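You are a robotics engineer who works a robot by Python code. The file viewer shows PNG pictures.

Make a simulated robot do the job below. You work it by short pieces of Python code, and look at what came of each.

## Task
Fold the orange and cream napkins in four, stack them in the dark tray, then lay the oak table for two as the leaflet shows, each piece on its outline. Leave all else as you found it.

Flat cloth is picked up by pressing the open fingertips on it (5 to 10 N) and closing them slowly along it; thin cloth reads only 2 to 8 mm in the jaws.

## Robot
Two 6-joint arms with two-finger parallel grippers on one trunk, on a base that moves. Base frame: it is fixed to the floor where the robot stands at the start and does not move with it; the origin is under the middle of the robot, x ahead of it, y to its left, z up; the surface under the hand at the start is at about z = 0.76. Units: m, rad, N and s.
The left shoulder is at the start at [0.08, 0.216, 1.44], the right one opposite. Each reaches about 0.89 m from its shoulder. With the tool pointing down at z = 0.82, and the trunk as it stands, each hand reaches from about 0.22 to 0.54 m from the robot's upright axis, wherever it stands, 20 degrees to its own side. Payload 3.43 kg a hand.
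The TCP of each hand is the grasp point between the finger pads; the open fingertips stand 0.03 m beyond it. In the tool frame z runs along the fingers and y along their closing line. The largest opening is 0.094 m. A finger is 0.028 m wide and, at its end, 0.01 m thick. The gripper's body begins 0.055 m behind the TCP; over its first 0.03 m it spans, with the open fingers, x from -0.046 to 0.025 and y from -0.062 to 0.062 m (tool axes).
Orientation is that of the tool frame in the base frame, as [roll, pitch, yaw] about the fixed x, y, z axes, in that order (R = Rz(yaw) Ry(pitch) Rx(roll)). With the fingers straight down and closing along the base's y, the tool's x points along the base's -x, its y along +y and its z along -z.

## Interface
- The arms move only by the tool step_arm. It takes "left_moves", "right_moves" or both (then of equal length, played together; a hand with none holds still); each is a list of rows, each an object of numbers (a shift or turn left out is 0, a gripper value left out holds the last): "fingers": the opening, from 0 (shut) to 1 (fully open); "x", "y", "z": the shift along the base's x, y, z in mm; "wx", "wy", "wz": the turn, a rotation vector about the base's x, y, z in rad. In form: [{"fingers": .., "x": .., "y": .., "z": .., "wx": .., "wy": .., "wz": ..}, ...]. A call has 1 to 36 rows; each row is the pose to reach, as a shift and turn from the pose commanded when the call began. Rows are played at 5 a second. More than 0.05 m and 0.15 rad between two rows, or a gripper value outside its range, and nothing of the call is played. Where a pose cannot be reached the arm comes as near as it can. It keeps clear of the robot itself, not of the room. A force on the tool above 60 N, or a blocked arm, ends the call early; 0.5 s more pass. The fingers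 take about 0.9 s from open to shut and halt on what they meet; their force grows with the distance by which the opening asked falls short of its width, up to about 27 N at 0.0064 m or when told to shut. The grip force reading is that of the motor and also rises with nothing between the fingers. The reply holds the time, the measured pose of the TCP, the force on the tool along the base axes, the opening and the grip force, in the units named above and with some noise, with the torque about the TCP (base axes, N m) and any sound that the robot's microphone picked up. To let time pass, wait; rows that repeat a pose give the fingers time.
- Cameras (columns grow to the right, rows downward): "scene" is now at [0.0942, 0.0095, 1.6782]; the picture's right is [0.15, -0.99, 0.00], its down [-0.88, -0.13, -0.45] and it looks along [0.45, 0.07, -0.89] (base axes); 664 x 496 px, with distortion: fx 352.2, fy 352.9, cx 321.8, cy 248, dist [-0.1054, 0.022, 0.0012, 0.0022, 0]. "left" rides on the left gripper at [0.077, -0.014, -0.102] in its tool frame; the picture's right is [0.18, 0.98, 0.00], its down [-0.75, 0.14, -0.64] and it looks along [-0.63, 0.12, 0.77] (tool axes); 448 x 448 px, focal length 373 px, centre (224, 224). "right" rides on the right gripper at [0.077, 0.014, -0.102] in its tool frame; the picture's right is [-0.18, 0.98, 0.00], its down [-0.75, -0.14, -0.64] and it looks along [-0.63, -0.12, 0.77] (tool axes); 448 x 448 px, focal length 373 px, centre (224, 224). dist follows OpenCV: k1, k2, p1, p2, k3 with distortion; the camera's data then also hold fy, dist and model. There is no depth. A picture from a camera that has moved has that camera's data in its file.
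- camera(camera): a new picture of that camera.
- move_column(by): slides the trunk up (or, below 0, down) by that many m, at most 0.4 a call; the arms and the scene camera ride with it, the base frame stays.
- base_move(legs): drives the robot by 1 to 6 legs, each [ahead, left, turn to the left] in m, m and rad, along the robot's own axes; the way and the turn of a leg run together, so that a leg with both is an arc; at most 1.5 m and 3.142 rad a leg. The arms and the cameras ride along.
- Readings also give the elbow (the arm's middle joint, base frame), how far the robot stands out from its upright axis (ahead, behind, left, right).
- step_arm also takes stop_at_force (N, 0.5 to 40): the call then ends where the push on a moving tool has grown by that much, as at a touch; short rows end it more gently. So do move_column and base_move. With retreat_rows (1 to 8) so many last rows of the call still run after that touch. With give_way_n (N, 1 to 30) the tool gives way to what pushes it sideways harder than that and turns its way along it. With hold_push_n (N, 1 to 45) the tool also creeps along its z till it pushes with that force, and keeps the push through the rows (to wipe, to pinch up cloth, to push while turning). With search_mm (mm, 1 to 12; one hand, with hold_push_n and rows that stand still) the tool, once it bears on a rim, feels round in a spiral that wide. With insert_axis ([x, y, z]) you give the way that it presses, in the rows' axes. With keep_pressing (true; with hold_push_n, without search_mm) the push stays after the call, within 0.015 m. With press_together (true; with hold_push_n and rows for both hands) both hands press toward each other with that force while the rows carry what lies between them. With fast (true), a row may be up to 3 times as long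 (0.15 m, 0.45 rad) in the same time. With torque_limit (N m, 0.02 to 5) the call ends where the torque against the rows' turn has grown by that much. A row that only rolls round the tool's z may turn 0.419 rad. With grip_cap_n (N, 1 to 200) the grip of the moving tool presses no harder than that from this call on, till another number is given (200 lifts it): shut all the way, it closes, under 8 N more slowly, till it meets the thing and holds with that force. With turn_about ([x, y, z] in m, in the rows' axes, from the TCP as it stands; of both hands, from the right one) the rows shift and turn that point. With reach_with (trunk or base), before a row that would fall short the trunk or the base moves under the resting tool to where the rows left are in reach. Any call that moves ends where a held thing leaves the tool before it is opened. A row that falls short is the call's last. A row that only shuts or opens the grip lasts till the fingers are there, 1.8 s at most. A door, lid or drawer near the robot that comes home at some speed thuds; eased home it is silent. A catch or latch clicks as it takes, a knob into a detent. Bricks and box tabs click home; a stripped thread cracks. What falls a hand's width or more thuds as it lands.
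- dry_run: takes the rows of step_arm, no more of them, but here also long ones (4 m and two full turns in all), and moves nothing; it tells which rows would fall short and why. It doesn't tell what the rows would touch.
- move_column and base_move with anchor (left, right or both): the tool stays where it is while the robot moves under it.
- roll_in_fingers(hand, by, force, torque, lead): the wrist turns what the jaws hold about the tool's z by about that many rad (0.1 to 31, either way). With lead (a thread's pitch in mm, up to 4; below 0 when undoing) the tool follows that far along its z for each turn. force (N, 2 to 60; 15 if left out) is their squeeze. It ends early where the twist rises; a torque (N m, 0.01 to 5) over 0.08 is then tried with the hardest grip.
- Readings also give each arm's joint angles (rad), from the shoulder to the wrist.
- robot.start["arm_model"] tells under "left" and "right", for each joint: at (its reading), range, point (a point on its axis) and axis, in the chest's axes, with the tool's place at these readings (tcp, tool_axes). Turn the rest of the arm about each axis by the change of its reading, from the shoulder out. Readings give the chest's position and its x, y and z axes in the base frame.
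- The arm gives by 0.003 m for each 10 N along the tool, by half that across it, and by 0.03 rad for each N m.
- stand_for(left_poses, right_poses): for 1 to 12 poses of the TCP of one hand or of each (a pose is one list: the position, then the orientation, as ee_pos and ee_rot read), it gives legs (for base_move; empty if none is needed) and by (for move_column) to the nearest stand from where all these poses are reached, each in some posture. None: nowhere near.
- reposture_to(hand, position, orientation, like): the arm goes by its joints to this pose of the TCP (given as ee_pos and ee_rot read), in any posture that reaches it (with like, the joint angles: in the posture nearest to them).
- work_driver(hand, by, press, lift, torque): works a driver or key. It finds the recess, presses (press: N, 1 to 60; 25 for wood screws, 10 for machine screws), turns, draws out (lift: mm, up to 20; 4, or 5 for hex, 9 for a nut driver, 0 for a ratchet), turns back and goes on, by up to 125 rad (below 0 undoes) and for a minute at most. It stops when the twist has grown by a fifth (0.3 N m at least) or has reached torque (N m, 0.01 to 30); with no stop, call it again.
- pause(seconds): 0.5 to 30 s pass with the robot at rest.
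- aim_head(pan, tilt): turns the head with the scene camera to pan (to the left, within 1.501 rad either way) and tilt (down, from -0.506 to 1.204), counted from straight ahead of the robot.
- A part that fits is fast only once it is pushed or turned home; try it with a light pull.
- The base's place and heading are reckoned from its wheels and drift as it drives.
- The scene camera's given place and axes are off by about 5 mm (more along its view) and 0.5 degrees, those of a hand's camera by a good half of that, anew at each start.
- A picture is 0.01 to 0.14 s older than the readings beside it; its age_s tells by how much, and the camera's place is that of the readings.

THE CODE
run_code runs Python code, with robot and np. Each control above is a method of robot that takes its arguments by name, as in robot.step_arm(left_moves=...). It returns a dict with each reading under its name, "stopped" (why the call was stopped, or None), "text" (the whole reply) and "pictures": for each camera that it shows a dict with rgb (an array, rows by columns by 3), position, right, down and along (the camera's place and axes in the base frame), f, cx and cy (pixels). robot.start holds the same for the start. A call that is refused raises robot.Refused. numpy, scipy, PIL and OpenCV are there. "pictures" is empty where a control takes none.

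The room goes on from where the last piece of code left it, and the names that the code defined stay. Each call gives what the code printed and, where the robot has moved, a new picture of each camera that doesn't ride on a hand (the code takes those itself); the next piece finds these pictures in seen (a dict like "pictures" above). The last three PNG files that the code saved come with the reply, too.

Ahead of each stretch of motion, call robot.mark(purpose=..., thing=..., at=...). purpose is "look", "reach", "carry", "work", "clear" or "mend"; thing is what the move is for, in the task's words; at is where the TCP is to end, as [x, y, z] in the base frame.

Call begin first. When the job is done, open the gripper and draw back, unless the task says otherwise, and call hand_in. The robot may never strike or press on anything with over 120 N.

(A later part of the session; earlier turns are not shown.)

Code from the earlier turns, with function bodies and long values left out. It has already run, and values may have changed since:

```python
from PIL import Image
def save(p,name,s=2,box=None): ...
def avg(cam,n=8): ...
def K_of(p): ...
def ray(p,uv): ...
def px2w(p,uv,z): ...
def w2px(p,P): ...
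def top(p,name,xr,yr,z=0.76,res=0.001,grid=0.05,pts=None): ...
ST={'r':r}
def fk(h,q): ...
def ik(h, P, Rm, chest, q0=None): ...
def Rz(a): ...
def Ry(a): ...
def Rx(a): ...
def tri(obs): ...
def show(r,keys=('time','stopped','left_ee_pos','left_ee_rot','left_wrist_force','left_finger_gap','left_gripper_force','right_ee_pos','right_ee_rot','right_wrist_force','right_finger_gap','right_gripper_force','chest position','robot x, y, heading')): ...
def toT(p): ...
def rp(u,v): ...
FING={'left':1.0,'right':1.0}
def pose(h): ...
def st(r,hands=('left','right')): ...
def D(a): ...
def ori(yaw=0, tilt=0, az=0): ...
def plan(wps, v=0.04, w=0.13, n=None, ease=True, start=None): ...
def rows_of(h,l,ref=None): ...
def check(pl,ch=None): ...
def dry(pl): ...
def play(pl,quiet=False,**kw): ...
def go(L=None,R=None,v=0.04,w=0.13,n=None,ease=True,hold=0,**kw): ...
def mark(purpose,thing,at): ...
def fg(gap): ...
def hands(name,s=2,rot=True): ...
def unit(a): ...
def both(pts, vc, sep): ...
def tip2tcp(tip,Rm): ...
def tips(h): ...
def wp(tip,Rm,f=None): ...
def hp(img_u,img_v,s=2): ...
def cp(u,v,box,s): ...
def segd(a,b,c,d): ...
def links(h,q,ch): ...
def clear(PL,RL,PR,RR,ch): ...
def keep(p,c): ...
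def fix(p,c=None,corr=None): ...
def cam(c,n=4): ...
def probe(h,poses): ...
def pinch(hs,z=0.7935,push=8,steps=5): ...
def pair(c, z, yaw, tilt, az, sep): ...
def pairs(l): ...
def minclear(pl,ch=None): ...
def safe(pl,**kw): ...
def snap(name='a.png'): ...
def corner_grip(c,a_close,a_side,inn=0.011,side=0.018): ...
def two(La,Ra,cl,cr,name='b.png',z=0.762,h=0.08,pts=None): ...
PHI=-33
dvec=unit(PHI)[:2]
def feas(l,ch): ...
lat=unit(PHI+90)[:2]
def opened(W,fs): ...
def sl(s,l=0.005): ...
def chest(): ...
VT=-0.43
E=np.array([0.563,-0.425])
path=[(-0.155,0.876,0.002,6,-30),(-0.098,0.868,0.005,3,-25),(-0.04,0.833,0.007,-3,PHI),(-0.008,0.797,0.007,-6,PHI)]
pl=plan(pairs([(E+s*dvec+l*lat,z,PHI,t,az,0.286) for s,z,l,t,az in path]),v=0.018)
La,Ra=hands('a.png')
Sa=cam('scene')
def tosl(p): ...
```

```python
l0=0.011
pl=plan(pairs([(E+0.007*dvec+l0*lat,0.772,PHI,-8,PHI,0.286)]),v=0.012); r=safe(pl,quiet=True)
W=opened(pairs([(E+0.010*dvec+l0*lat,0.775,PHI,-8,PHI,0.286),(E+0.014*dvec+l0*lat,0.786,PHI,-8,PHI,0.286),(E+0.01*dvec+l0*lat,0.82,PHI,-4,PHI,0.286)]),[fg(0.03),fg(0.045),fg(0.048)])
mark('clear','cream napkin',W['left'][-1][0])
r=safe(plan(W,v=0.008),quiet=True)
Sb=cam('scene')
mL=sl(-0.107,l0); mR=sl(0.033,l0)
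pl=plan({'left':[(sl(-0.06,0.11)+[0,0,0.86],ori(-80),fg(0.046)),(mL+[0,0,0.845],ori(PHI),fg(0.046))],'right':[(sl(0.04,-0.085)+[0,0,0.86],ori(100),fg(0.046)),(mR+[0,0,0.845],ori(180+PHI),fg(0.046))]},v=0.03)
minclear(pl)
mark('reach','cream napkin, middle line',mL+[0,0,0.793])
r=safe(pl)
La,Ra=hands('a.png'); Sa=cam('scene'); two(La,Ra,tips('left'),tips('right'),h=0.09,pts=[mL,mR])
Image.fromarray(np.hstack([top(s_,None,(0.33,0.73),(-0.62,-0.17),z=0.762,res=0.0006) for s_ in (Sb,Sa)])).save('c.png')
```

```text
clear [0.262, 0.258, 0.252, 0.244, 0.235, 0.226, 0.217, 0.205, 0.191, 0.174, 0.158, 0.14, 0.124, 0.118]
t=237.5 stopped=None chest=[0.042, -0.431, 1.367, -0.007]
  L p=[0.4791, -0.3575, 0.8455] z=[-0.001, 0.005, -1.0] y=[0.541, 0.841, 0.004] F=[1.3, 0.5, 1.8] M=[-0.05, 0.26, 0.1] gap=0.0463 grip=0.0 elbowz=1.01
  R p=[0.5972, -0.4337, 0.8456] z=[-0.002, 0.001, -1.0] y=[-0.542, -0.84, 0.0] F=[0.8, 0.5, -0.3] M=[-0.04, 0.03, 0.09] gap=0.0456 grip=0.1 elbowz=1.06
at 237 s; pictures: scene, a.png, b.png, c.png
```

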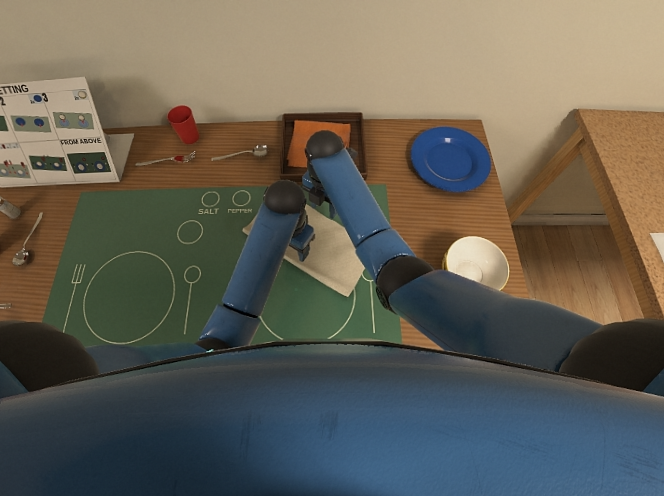

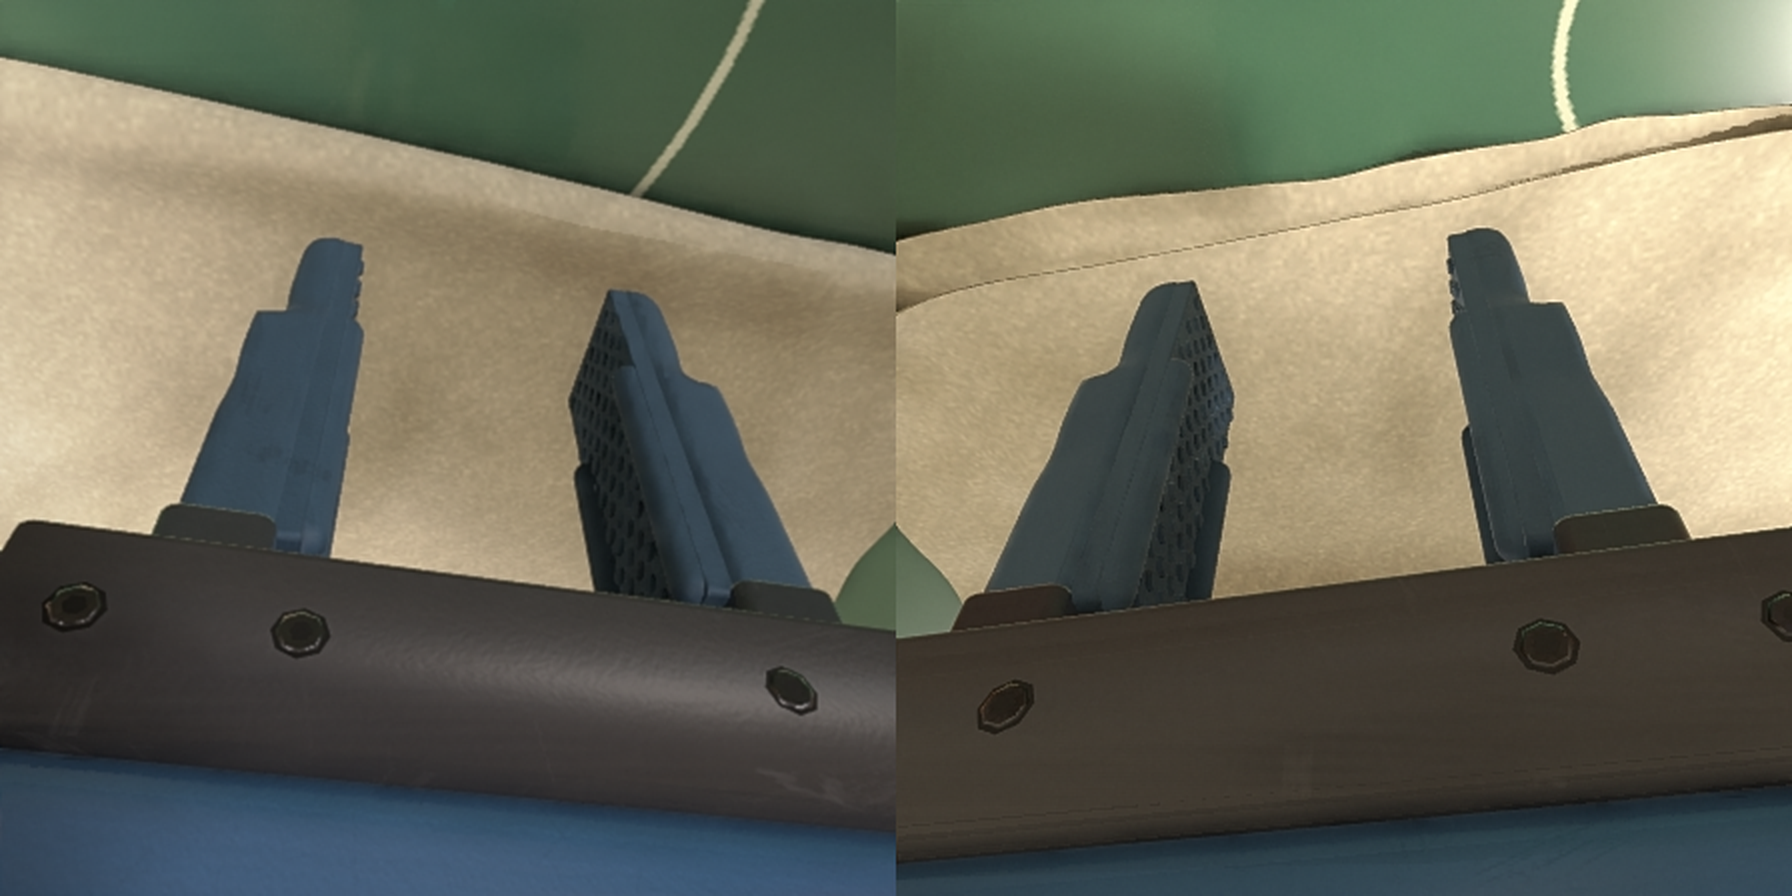

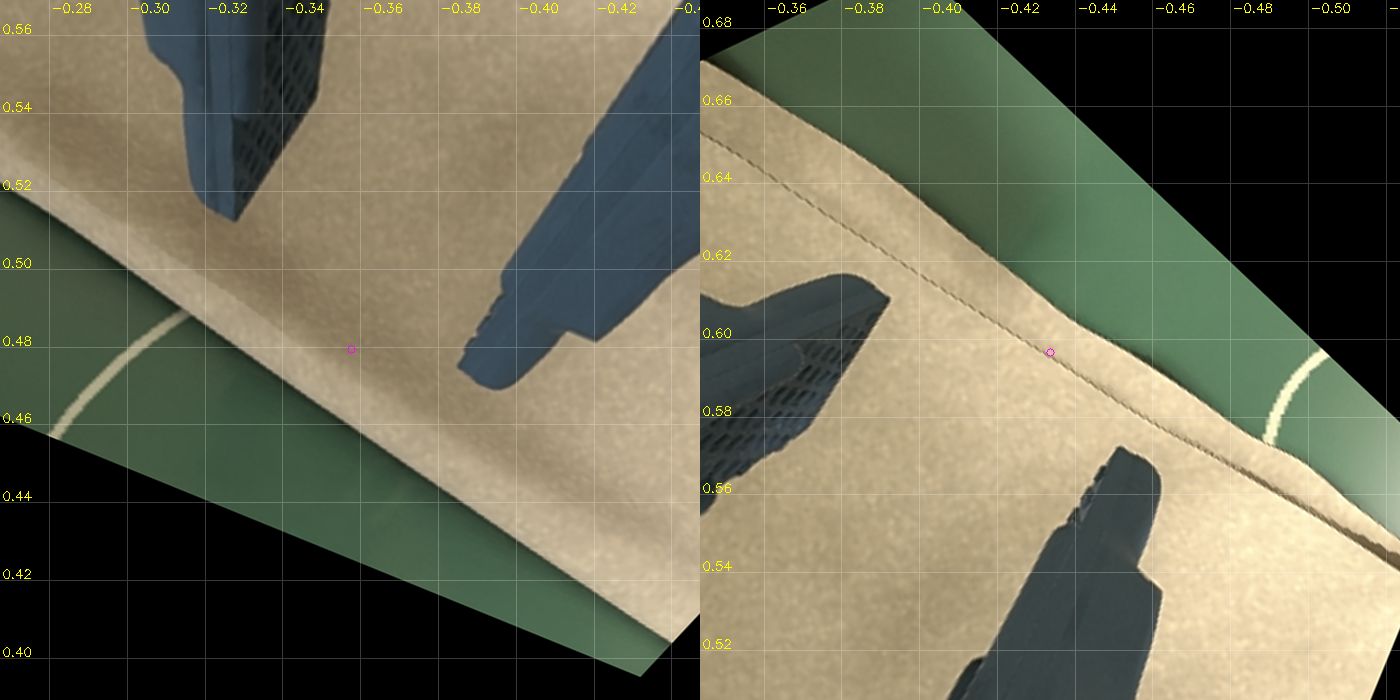

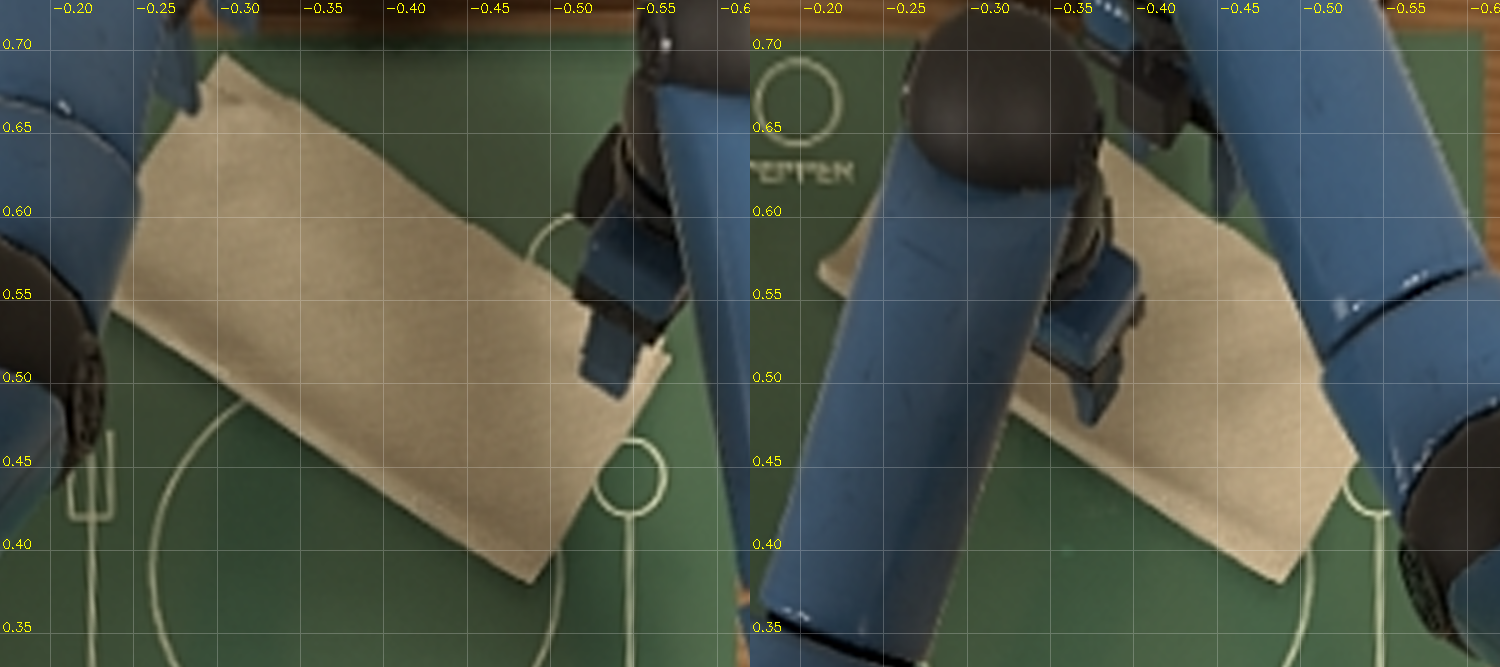

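```python
mL=sl(-0.109,0.010); mR=sl(0.0462,0.013)
r=go(L=[(mL+[0,0,0.798],ori(PHI),fg(0.046))],R=[(mR+[0,0,0.798],ori(180+PHI,0.8,PHI),fg(0.046))],v=0.018)
La,Ra=hands('b.png')
```

```text
t=238.7 stopped=None chest=[0.042, -0.431, 1.367, -0.007]
  L p=[0.4771, -0.3573, 0.798] z=[0.006, -0.004, -1.0] y=[0.543, 0.84, -0.0] F=[-0.4, -0.4, 1.9] M=[-0.28, 0.1, 0.21] gap=0.0463 grip=0.0 elbowz=1.01
  R p=[0.6093, -0.4398, 0.7977] z=[0.014, -0.001, -1.0] y=[-0.544, -0.839, -0.007] F=[0.6, 0.0, 0.0] M=[0.05, 0.23, 0.05] gap=0.0456 grip=0.1 elbowz=1.07
at 239 s; pictures: scene, b.png
```

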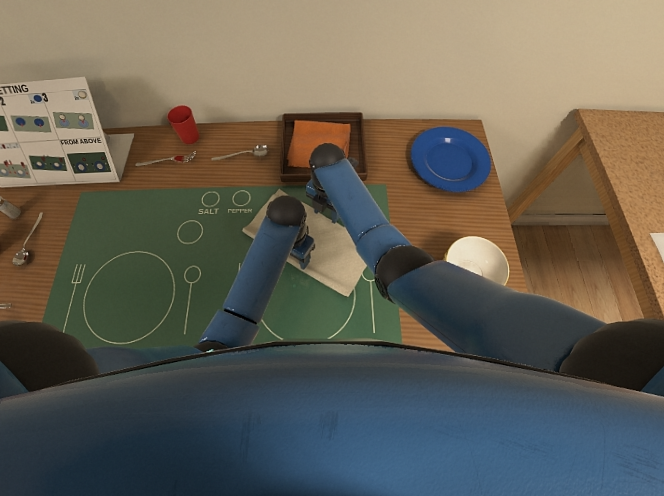

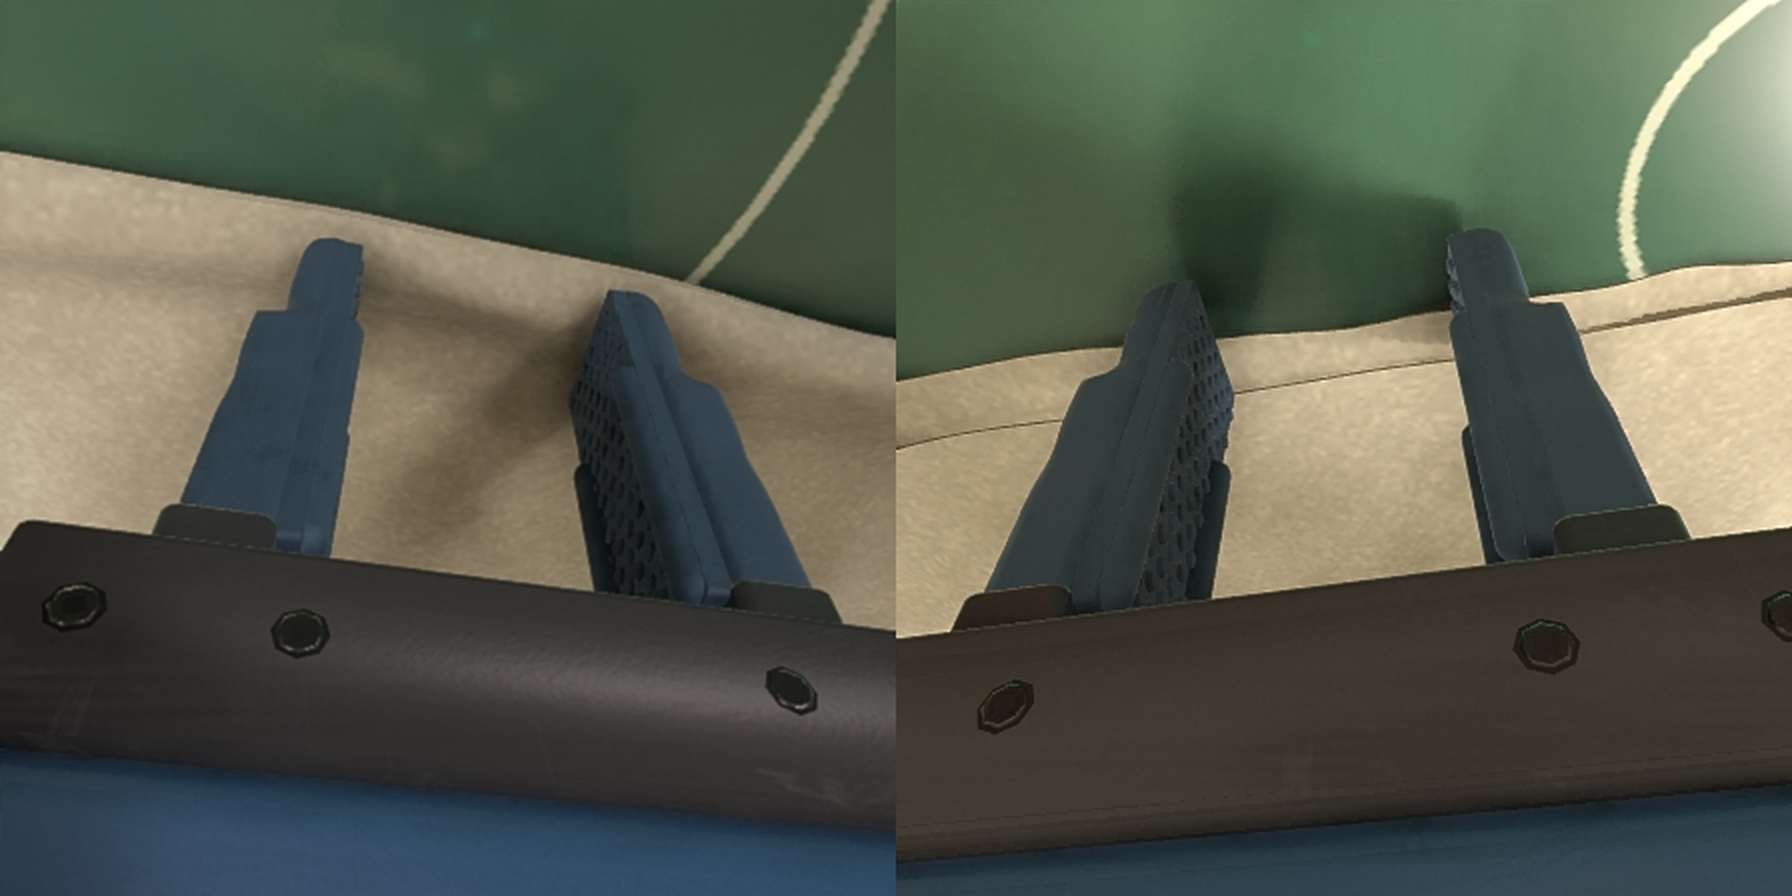

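```python
mark('work','cream napkin, pinch the middle line',mL+[0,0,0.792])
pl={}
for h,p,Rm in (('left',pose('left')[0],ori(PHI)),('right',pose('right')[0]-0.0035*unit(PHI),ori(180+PHI,0.8,PHI))):
    p=p.copy(); p1=p.copy(); p1[2]=0.796; p[2]=0.7925
    pl[h]=[(p1,Rm,FING[h])]+[(p,Rm,FING[h])]*5+[(p,Rm,f) for f in np.linspace(FING[h],0,4)[1:]]+[(p,Rm,0)]*2
r=play(pl,hold_push_n=10)
La,Ra=hands('a.png')
```

```text
t=247.7 stopped=None chest=[0.04, -0.431, 1.367, -0.007]
  L p=[0.4773, -0.3578, 0.7916] z=[0.006, 0.0, -1.0] y=[0.549, 0.836, 0.004] F=[2.3, 1.9, 9.8] M=[-0.53, 0.14, 0.18] gap=0.0019 grip=27.0 elbowz=1.01
  R p=[0.6059, -0.4368, 0.7921] z=[0.009, -0.004, -1.0] y=[-0.544, -0.839, -0.002] F=[-0.5, 0.1, 10.1] M=[0.17, 0.39, 0.03] gap=0.0031 grip=8.6 elbowz=1.08
at 248 s; pictures: scene, a.png
```

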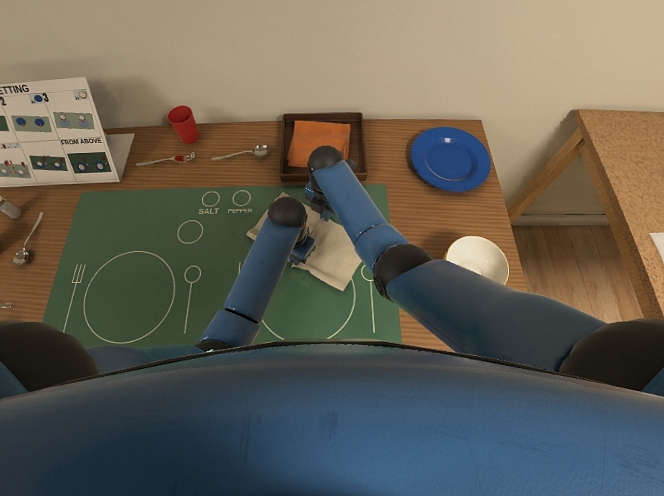

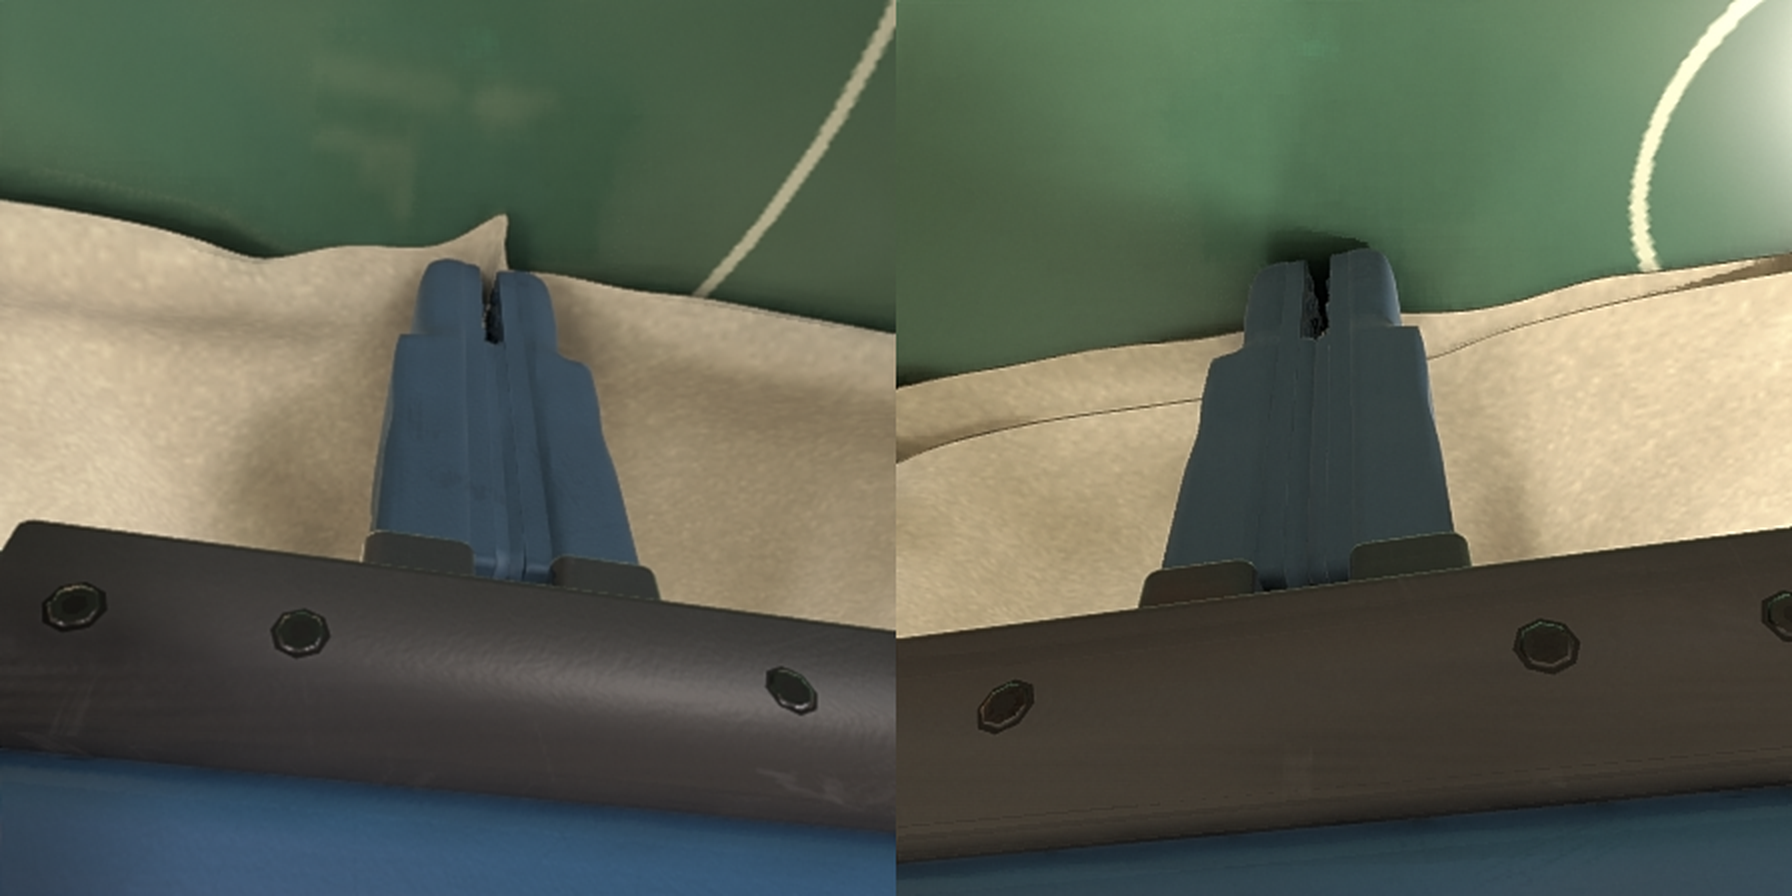

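```python
cm=(tips('left')+tips('right'))/2; dd=tips('left')-tips('right'); SEP=np.linalg.norm(dd)-0.002; YW=np.degrees(np.arctan2(dd[1],dd[0]))-90; print(cm,SEP,YW)
pl=plan(pairs([(cm[:2],0.768,YW,0,0,SEP+0.002),(cm[:2],0.84,YW,3,0,SEP)]),v=0.012)
pl={h:[(*pose(h),0)]*2+l for h,l in pl.items()}
mark('work','cream napkin, second fold',pl['left'][-1][0])
r=safe(pl)
La,Ra=hands('a.png'); Sa=cam('scene'); save(Sa,'b.png',6,(220,130,420,320))
```

```text
[ 0.54183589 -0.39733512  0.76185105] 0.14907605334426258 58.39766774009706
t=250.1 stopped=None chest=[0.042, -0.431, 1.367, -0.007]
  L p=[0.4769, -0.3575, 0.8659] z=[0.042, -0.003, -0.999] y=[0.524, 0.851, 0.02] F=[-0.1, -0.6, 0.5] M=[-0.22, 0.02, -0.14] gap=0.0018 grip=27.0 elbowz=1.01
  R p=[0.6037, -0.4371, 0.8654] z=[0.056, -0.006, -0.998] y=[-0.523, -0.852, -0.025] F=[0.8, 1.6, -3.3] M=[0.03, 0.39, -0.09] gap=0.0030 grip=8.0 elbowz=1.06
at 250 s; pictures: scene, a.png, b.png
```

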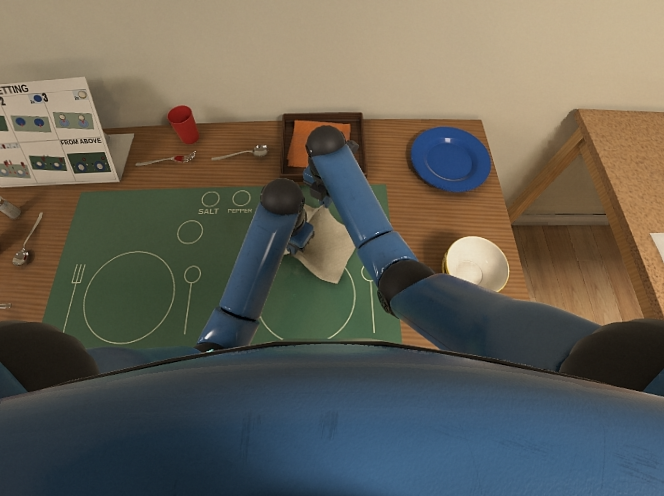

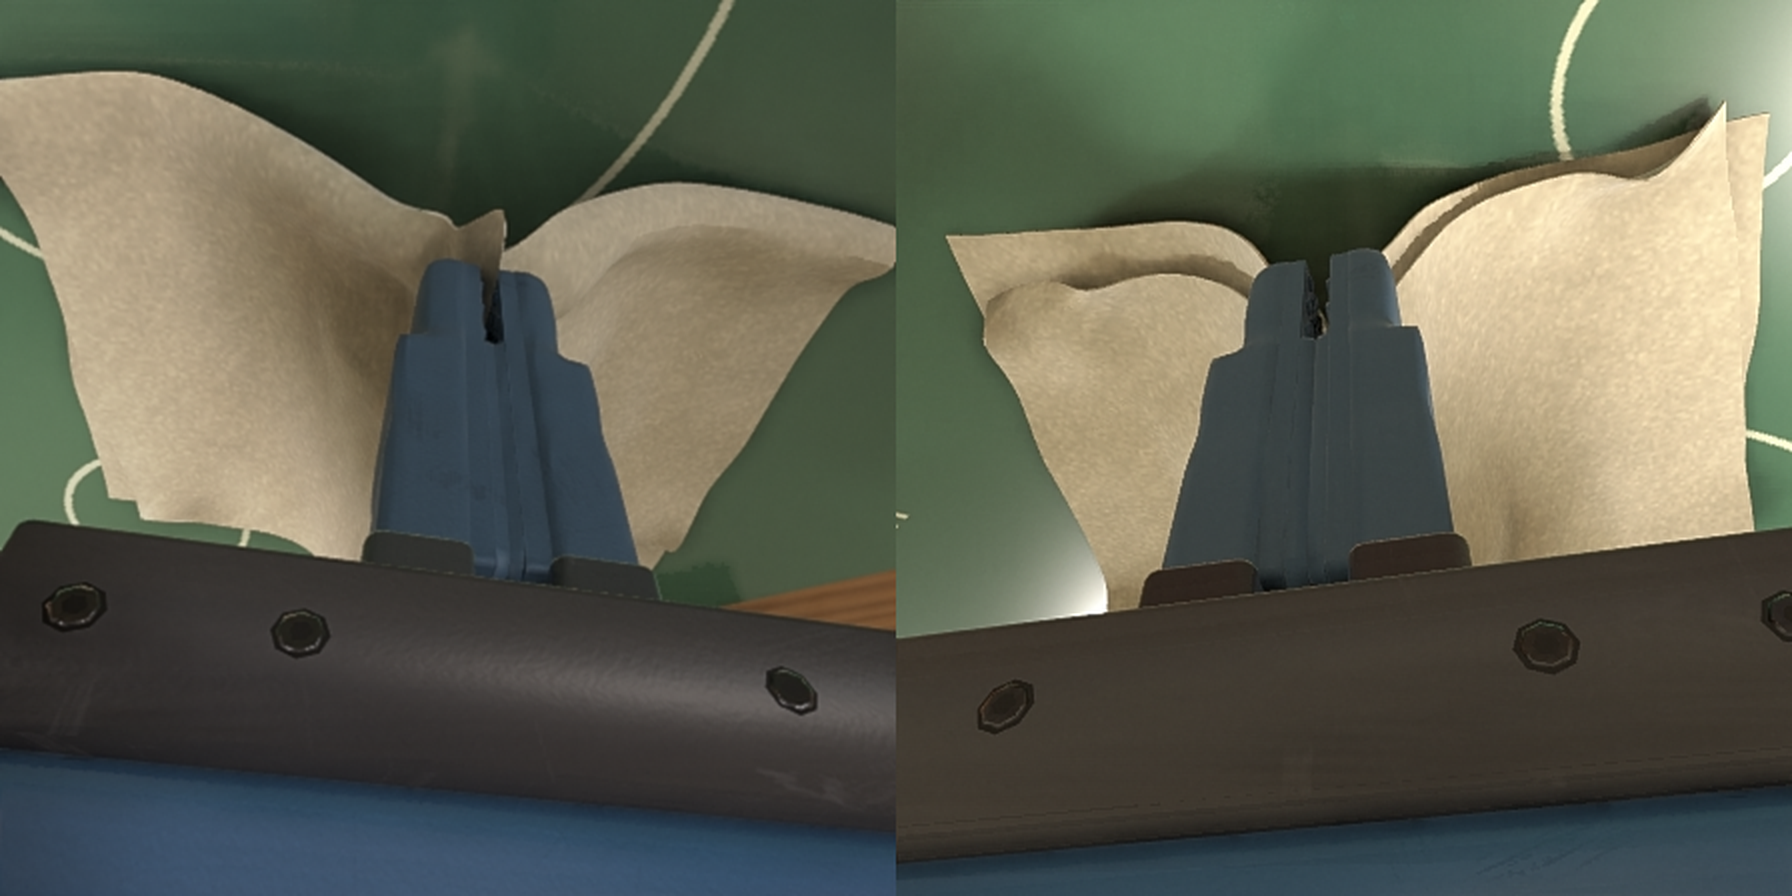

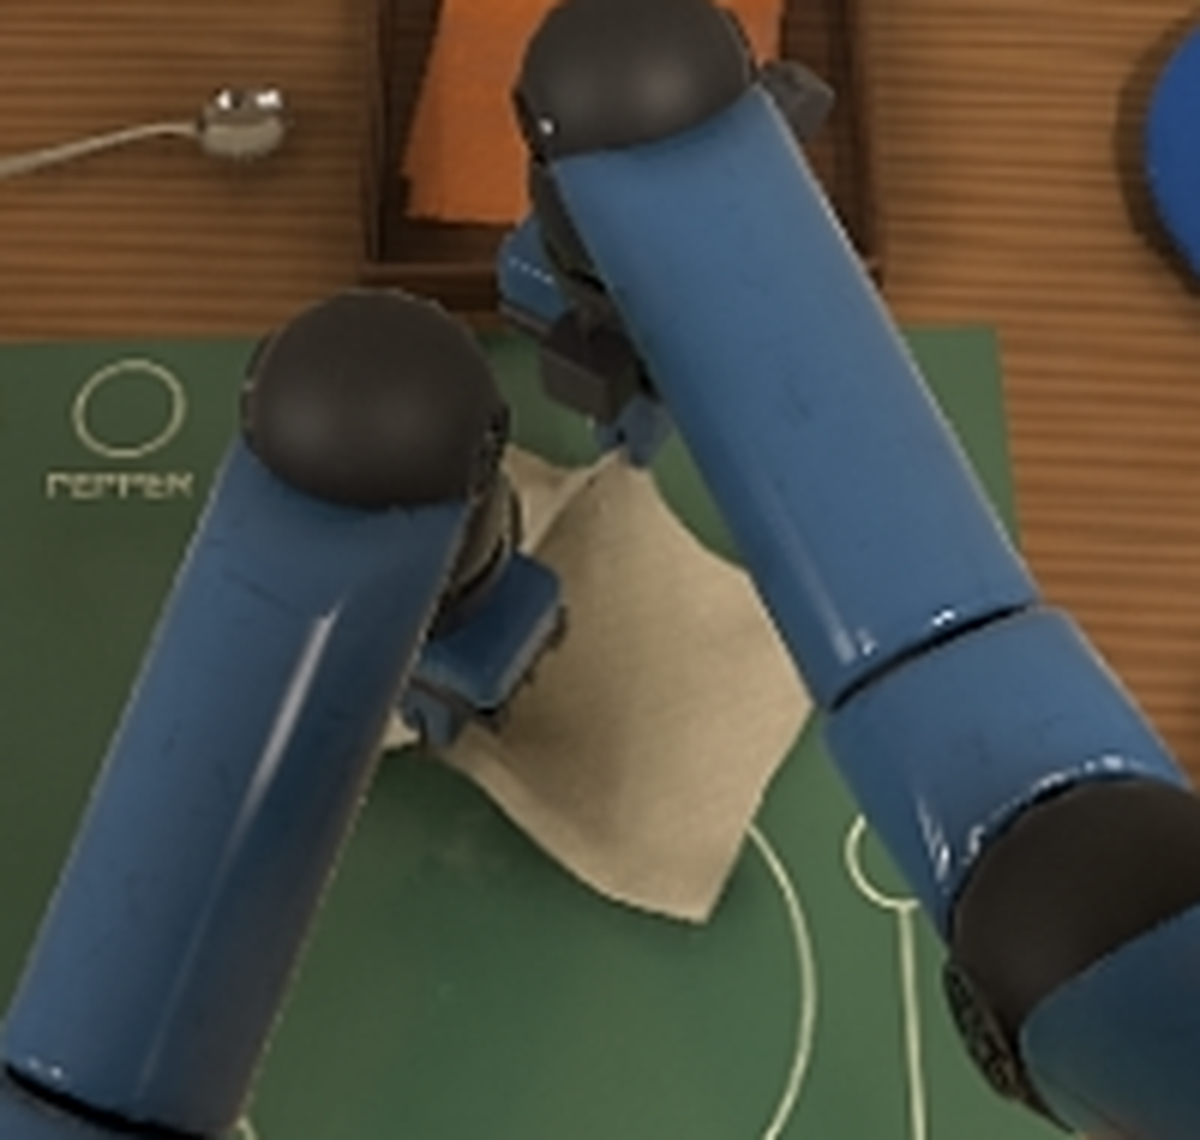

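```python
pl=plan(pairs([((0.548,-0.40),0.915,YW-4,12,0,SEP),((0.62,-0.43),0.965,0,32,0,SEP)]),v=0.018,w=0.1); minclear(pl)
mark('carry','cream napkin, to the dark tray',[0.88,-0.36,0.82])
r=safe(pl)
r=robot.base_move(legs=[[0.05,0,0]]); st(r)
La,Ra=snap(); Sa=cam('scene',1); save(Sa,'b.png',6,(220,100,420,290))
```

```text
clear [0.123, 0.124, 0.125, 0.126, 0.127, 0.128, 0.129, 0.129, 0.13, 0.131, 0.132, 0.133, 0.135, 0.14, 0.146, 0.149]
t=253.8 stopped=None chest=[0.042, -0.431, 1.367, -0.007]
  L p=[0.6041, -0.3557, 0.9896] z=[0.534, -0.003, -0.845] y=[0.845, 0.003, 0.534] F=[-1.2, -0.6, 2.0] M=[-0.21, 0.2, 0.02] gap=0.0018 grip=27.3 elbowz=1.02
  R p=[0.6037, -0.5045, 0.9907] z=[0.53, 0.002, -0.848] y=[-0.848, 0.003, -0.53] F=[0.9, 3.9, -1.9] M=[-0.38, 0.2, -0.03] gap=0.0026 grip=7.7 elbowz=1.02
t=255.1 stopped=None chest=[0.086, -0.431, 1.367, -0.006]
  L p=[0.6496, -0.3556, 0.9912] z=[0.536, -0.001, -0.844] y=[0.844, 0.003, 0.536] F=[-0.9, -0.5, 0.9] M=[-0.16, -0.01, 0.0] gap=0.0018 grip=26.8 elbowz=1.02
  R p=[0.6496, -0.5042, 0.9919] z=[0.532, 0.002, -0.847] y=[-0.847, 0.0, -0.532] F=[2.2, 2.6, -1.9] M=[-0.01, 0.24, 0.01] gap=0.0026 grip=7.8 elbowz=1.02
at 256 s; pictures: scene, a.png, b.png
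```

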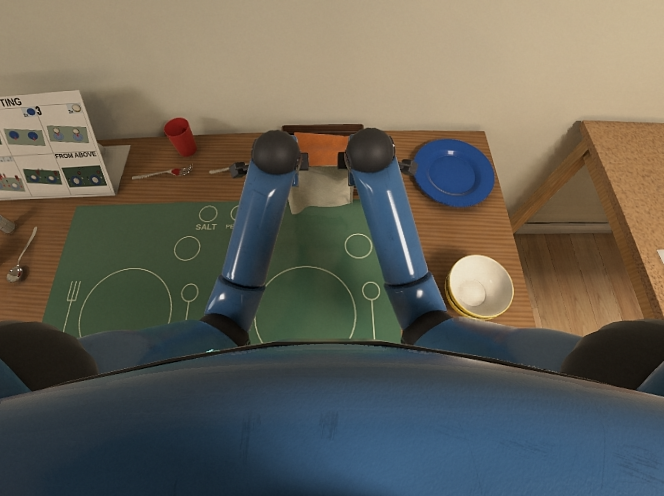

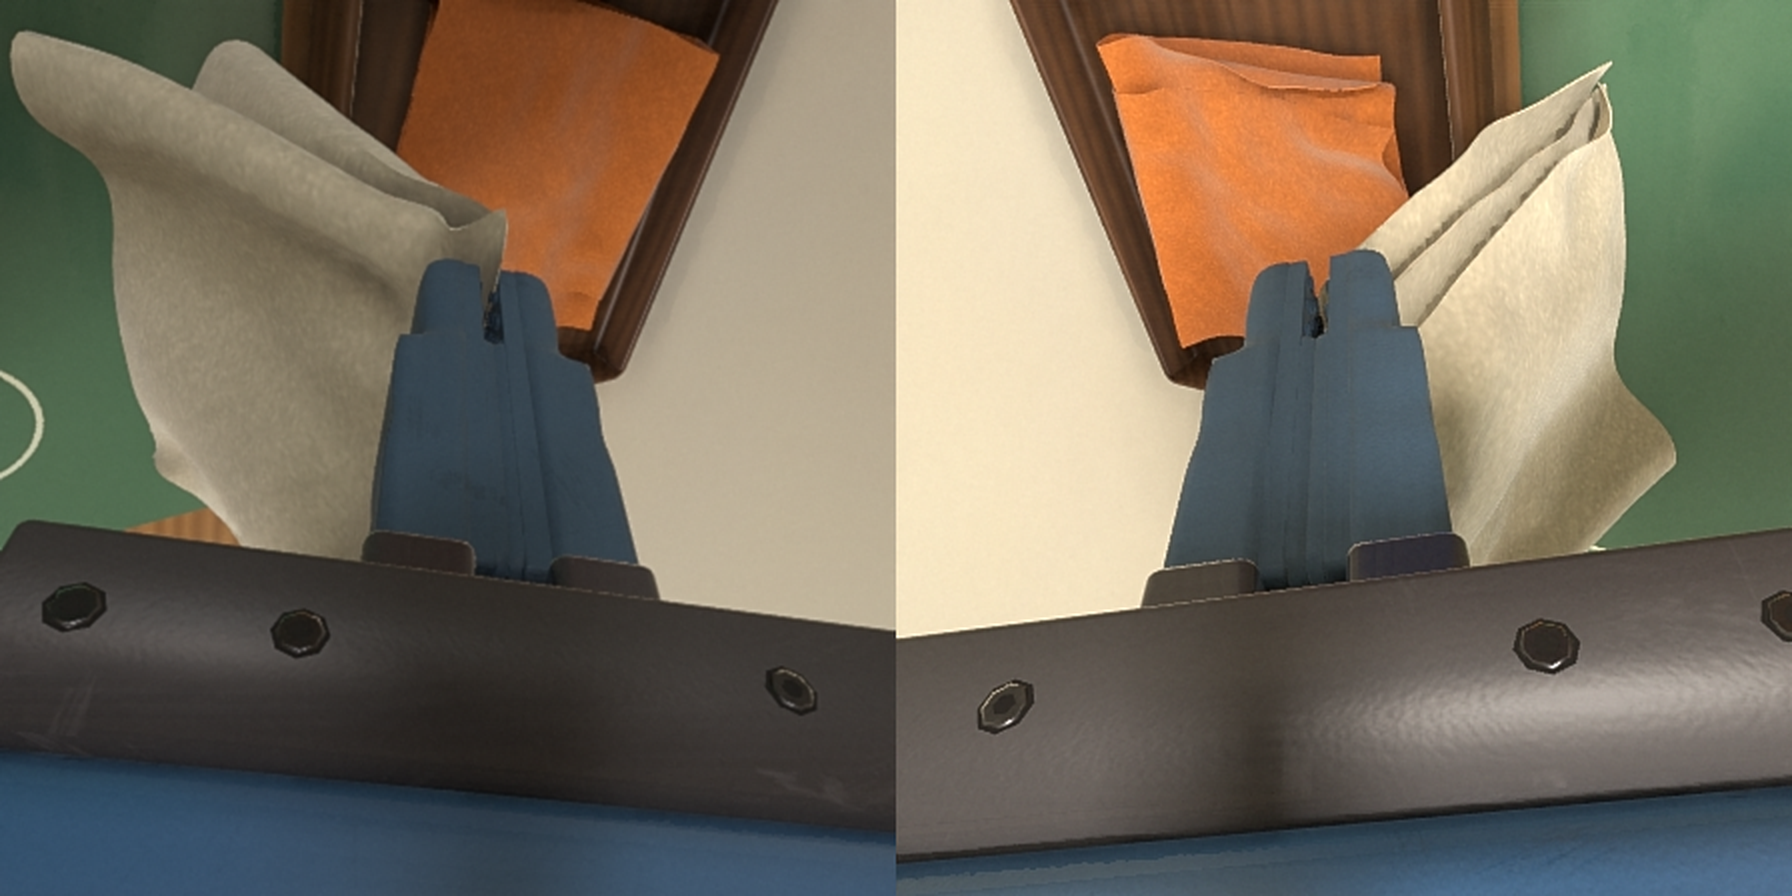

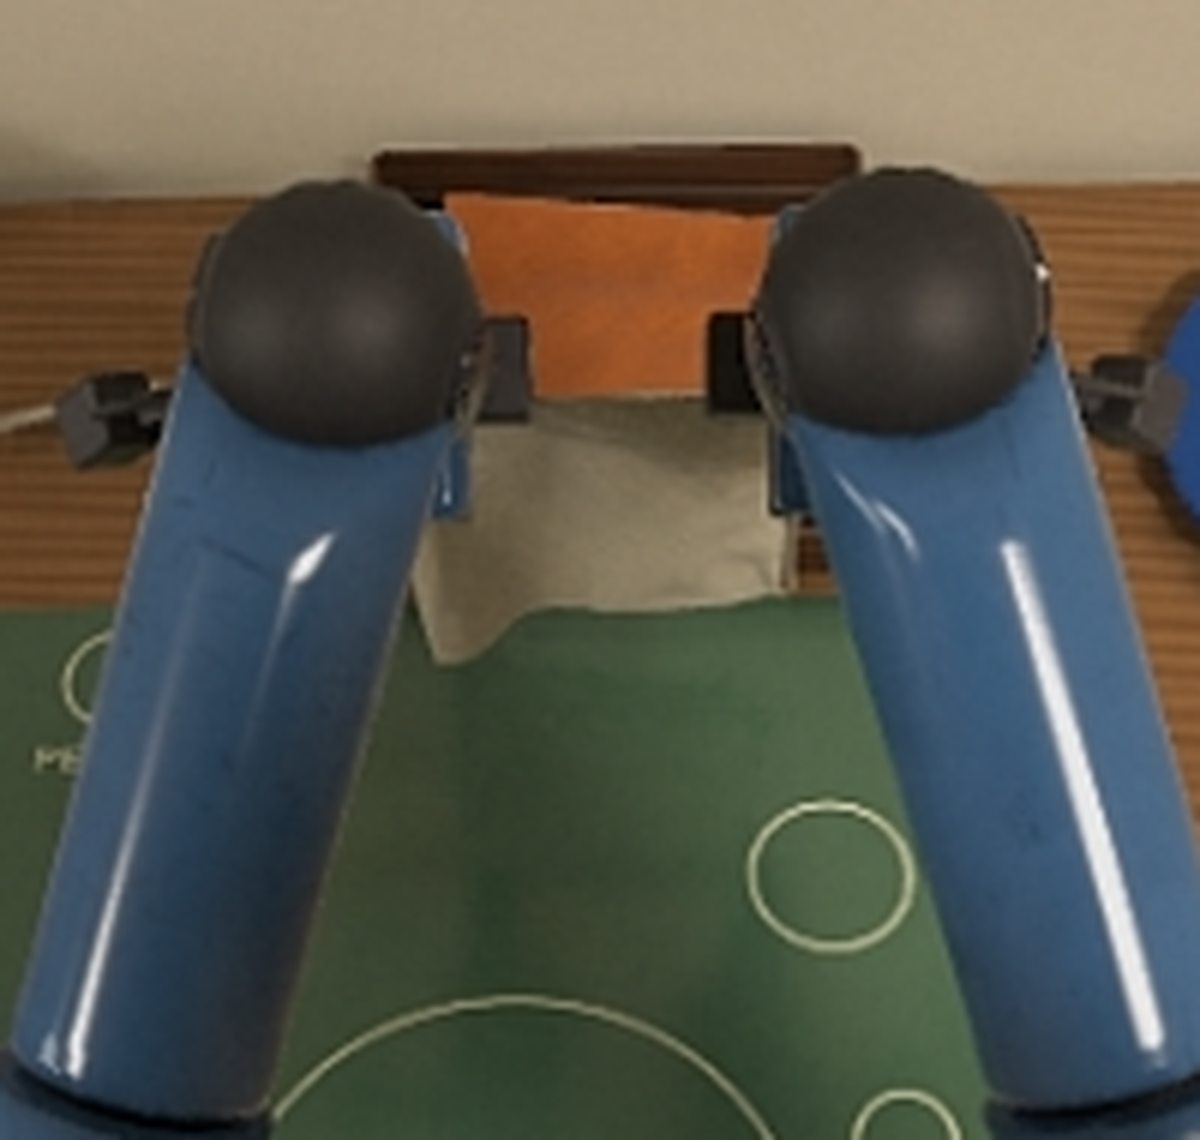

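```python
S=cam('scene',1) if False else None
```

```text
at 256 s; pictures: none, as the robot has not moved
```

```python
st(ST['r'])
S=cam('scene'); save(S,'s.png',2)
La,Ra=hands('h.png')
print(SEP,VT if 'VT' in globals() else None)
```

```text
t=255.1 stopped=None chest=[0.086, -0.431, 1.367, -0.006]
  L p=[0.6496, -0.3556, 0.9912] z=[0.536, -0.001, -0.844] y=[0.844, 0.003, 0.536] F=[-0.9, -0.5, 0.9] M=[-0.16, -0.01, 0.0] gap=0.0018 grip=26.8 elbowz=1.02
  R p=[0.6496, -0.5042, 0.9919] z=[0.532, 0.002, -0.847] y=[-0.847, 0.0, -0.532] F=[2.2, 2.6, -1.9] M=[-0.01, 0.24, 0.01] gap=0.0026 grip=7.8 elbowz=1.02
0.14907605334426258 -0.43
at 259 s; pictures: s.png, h.png
```

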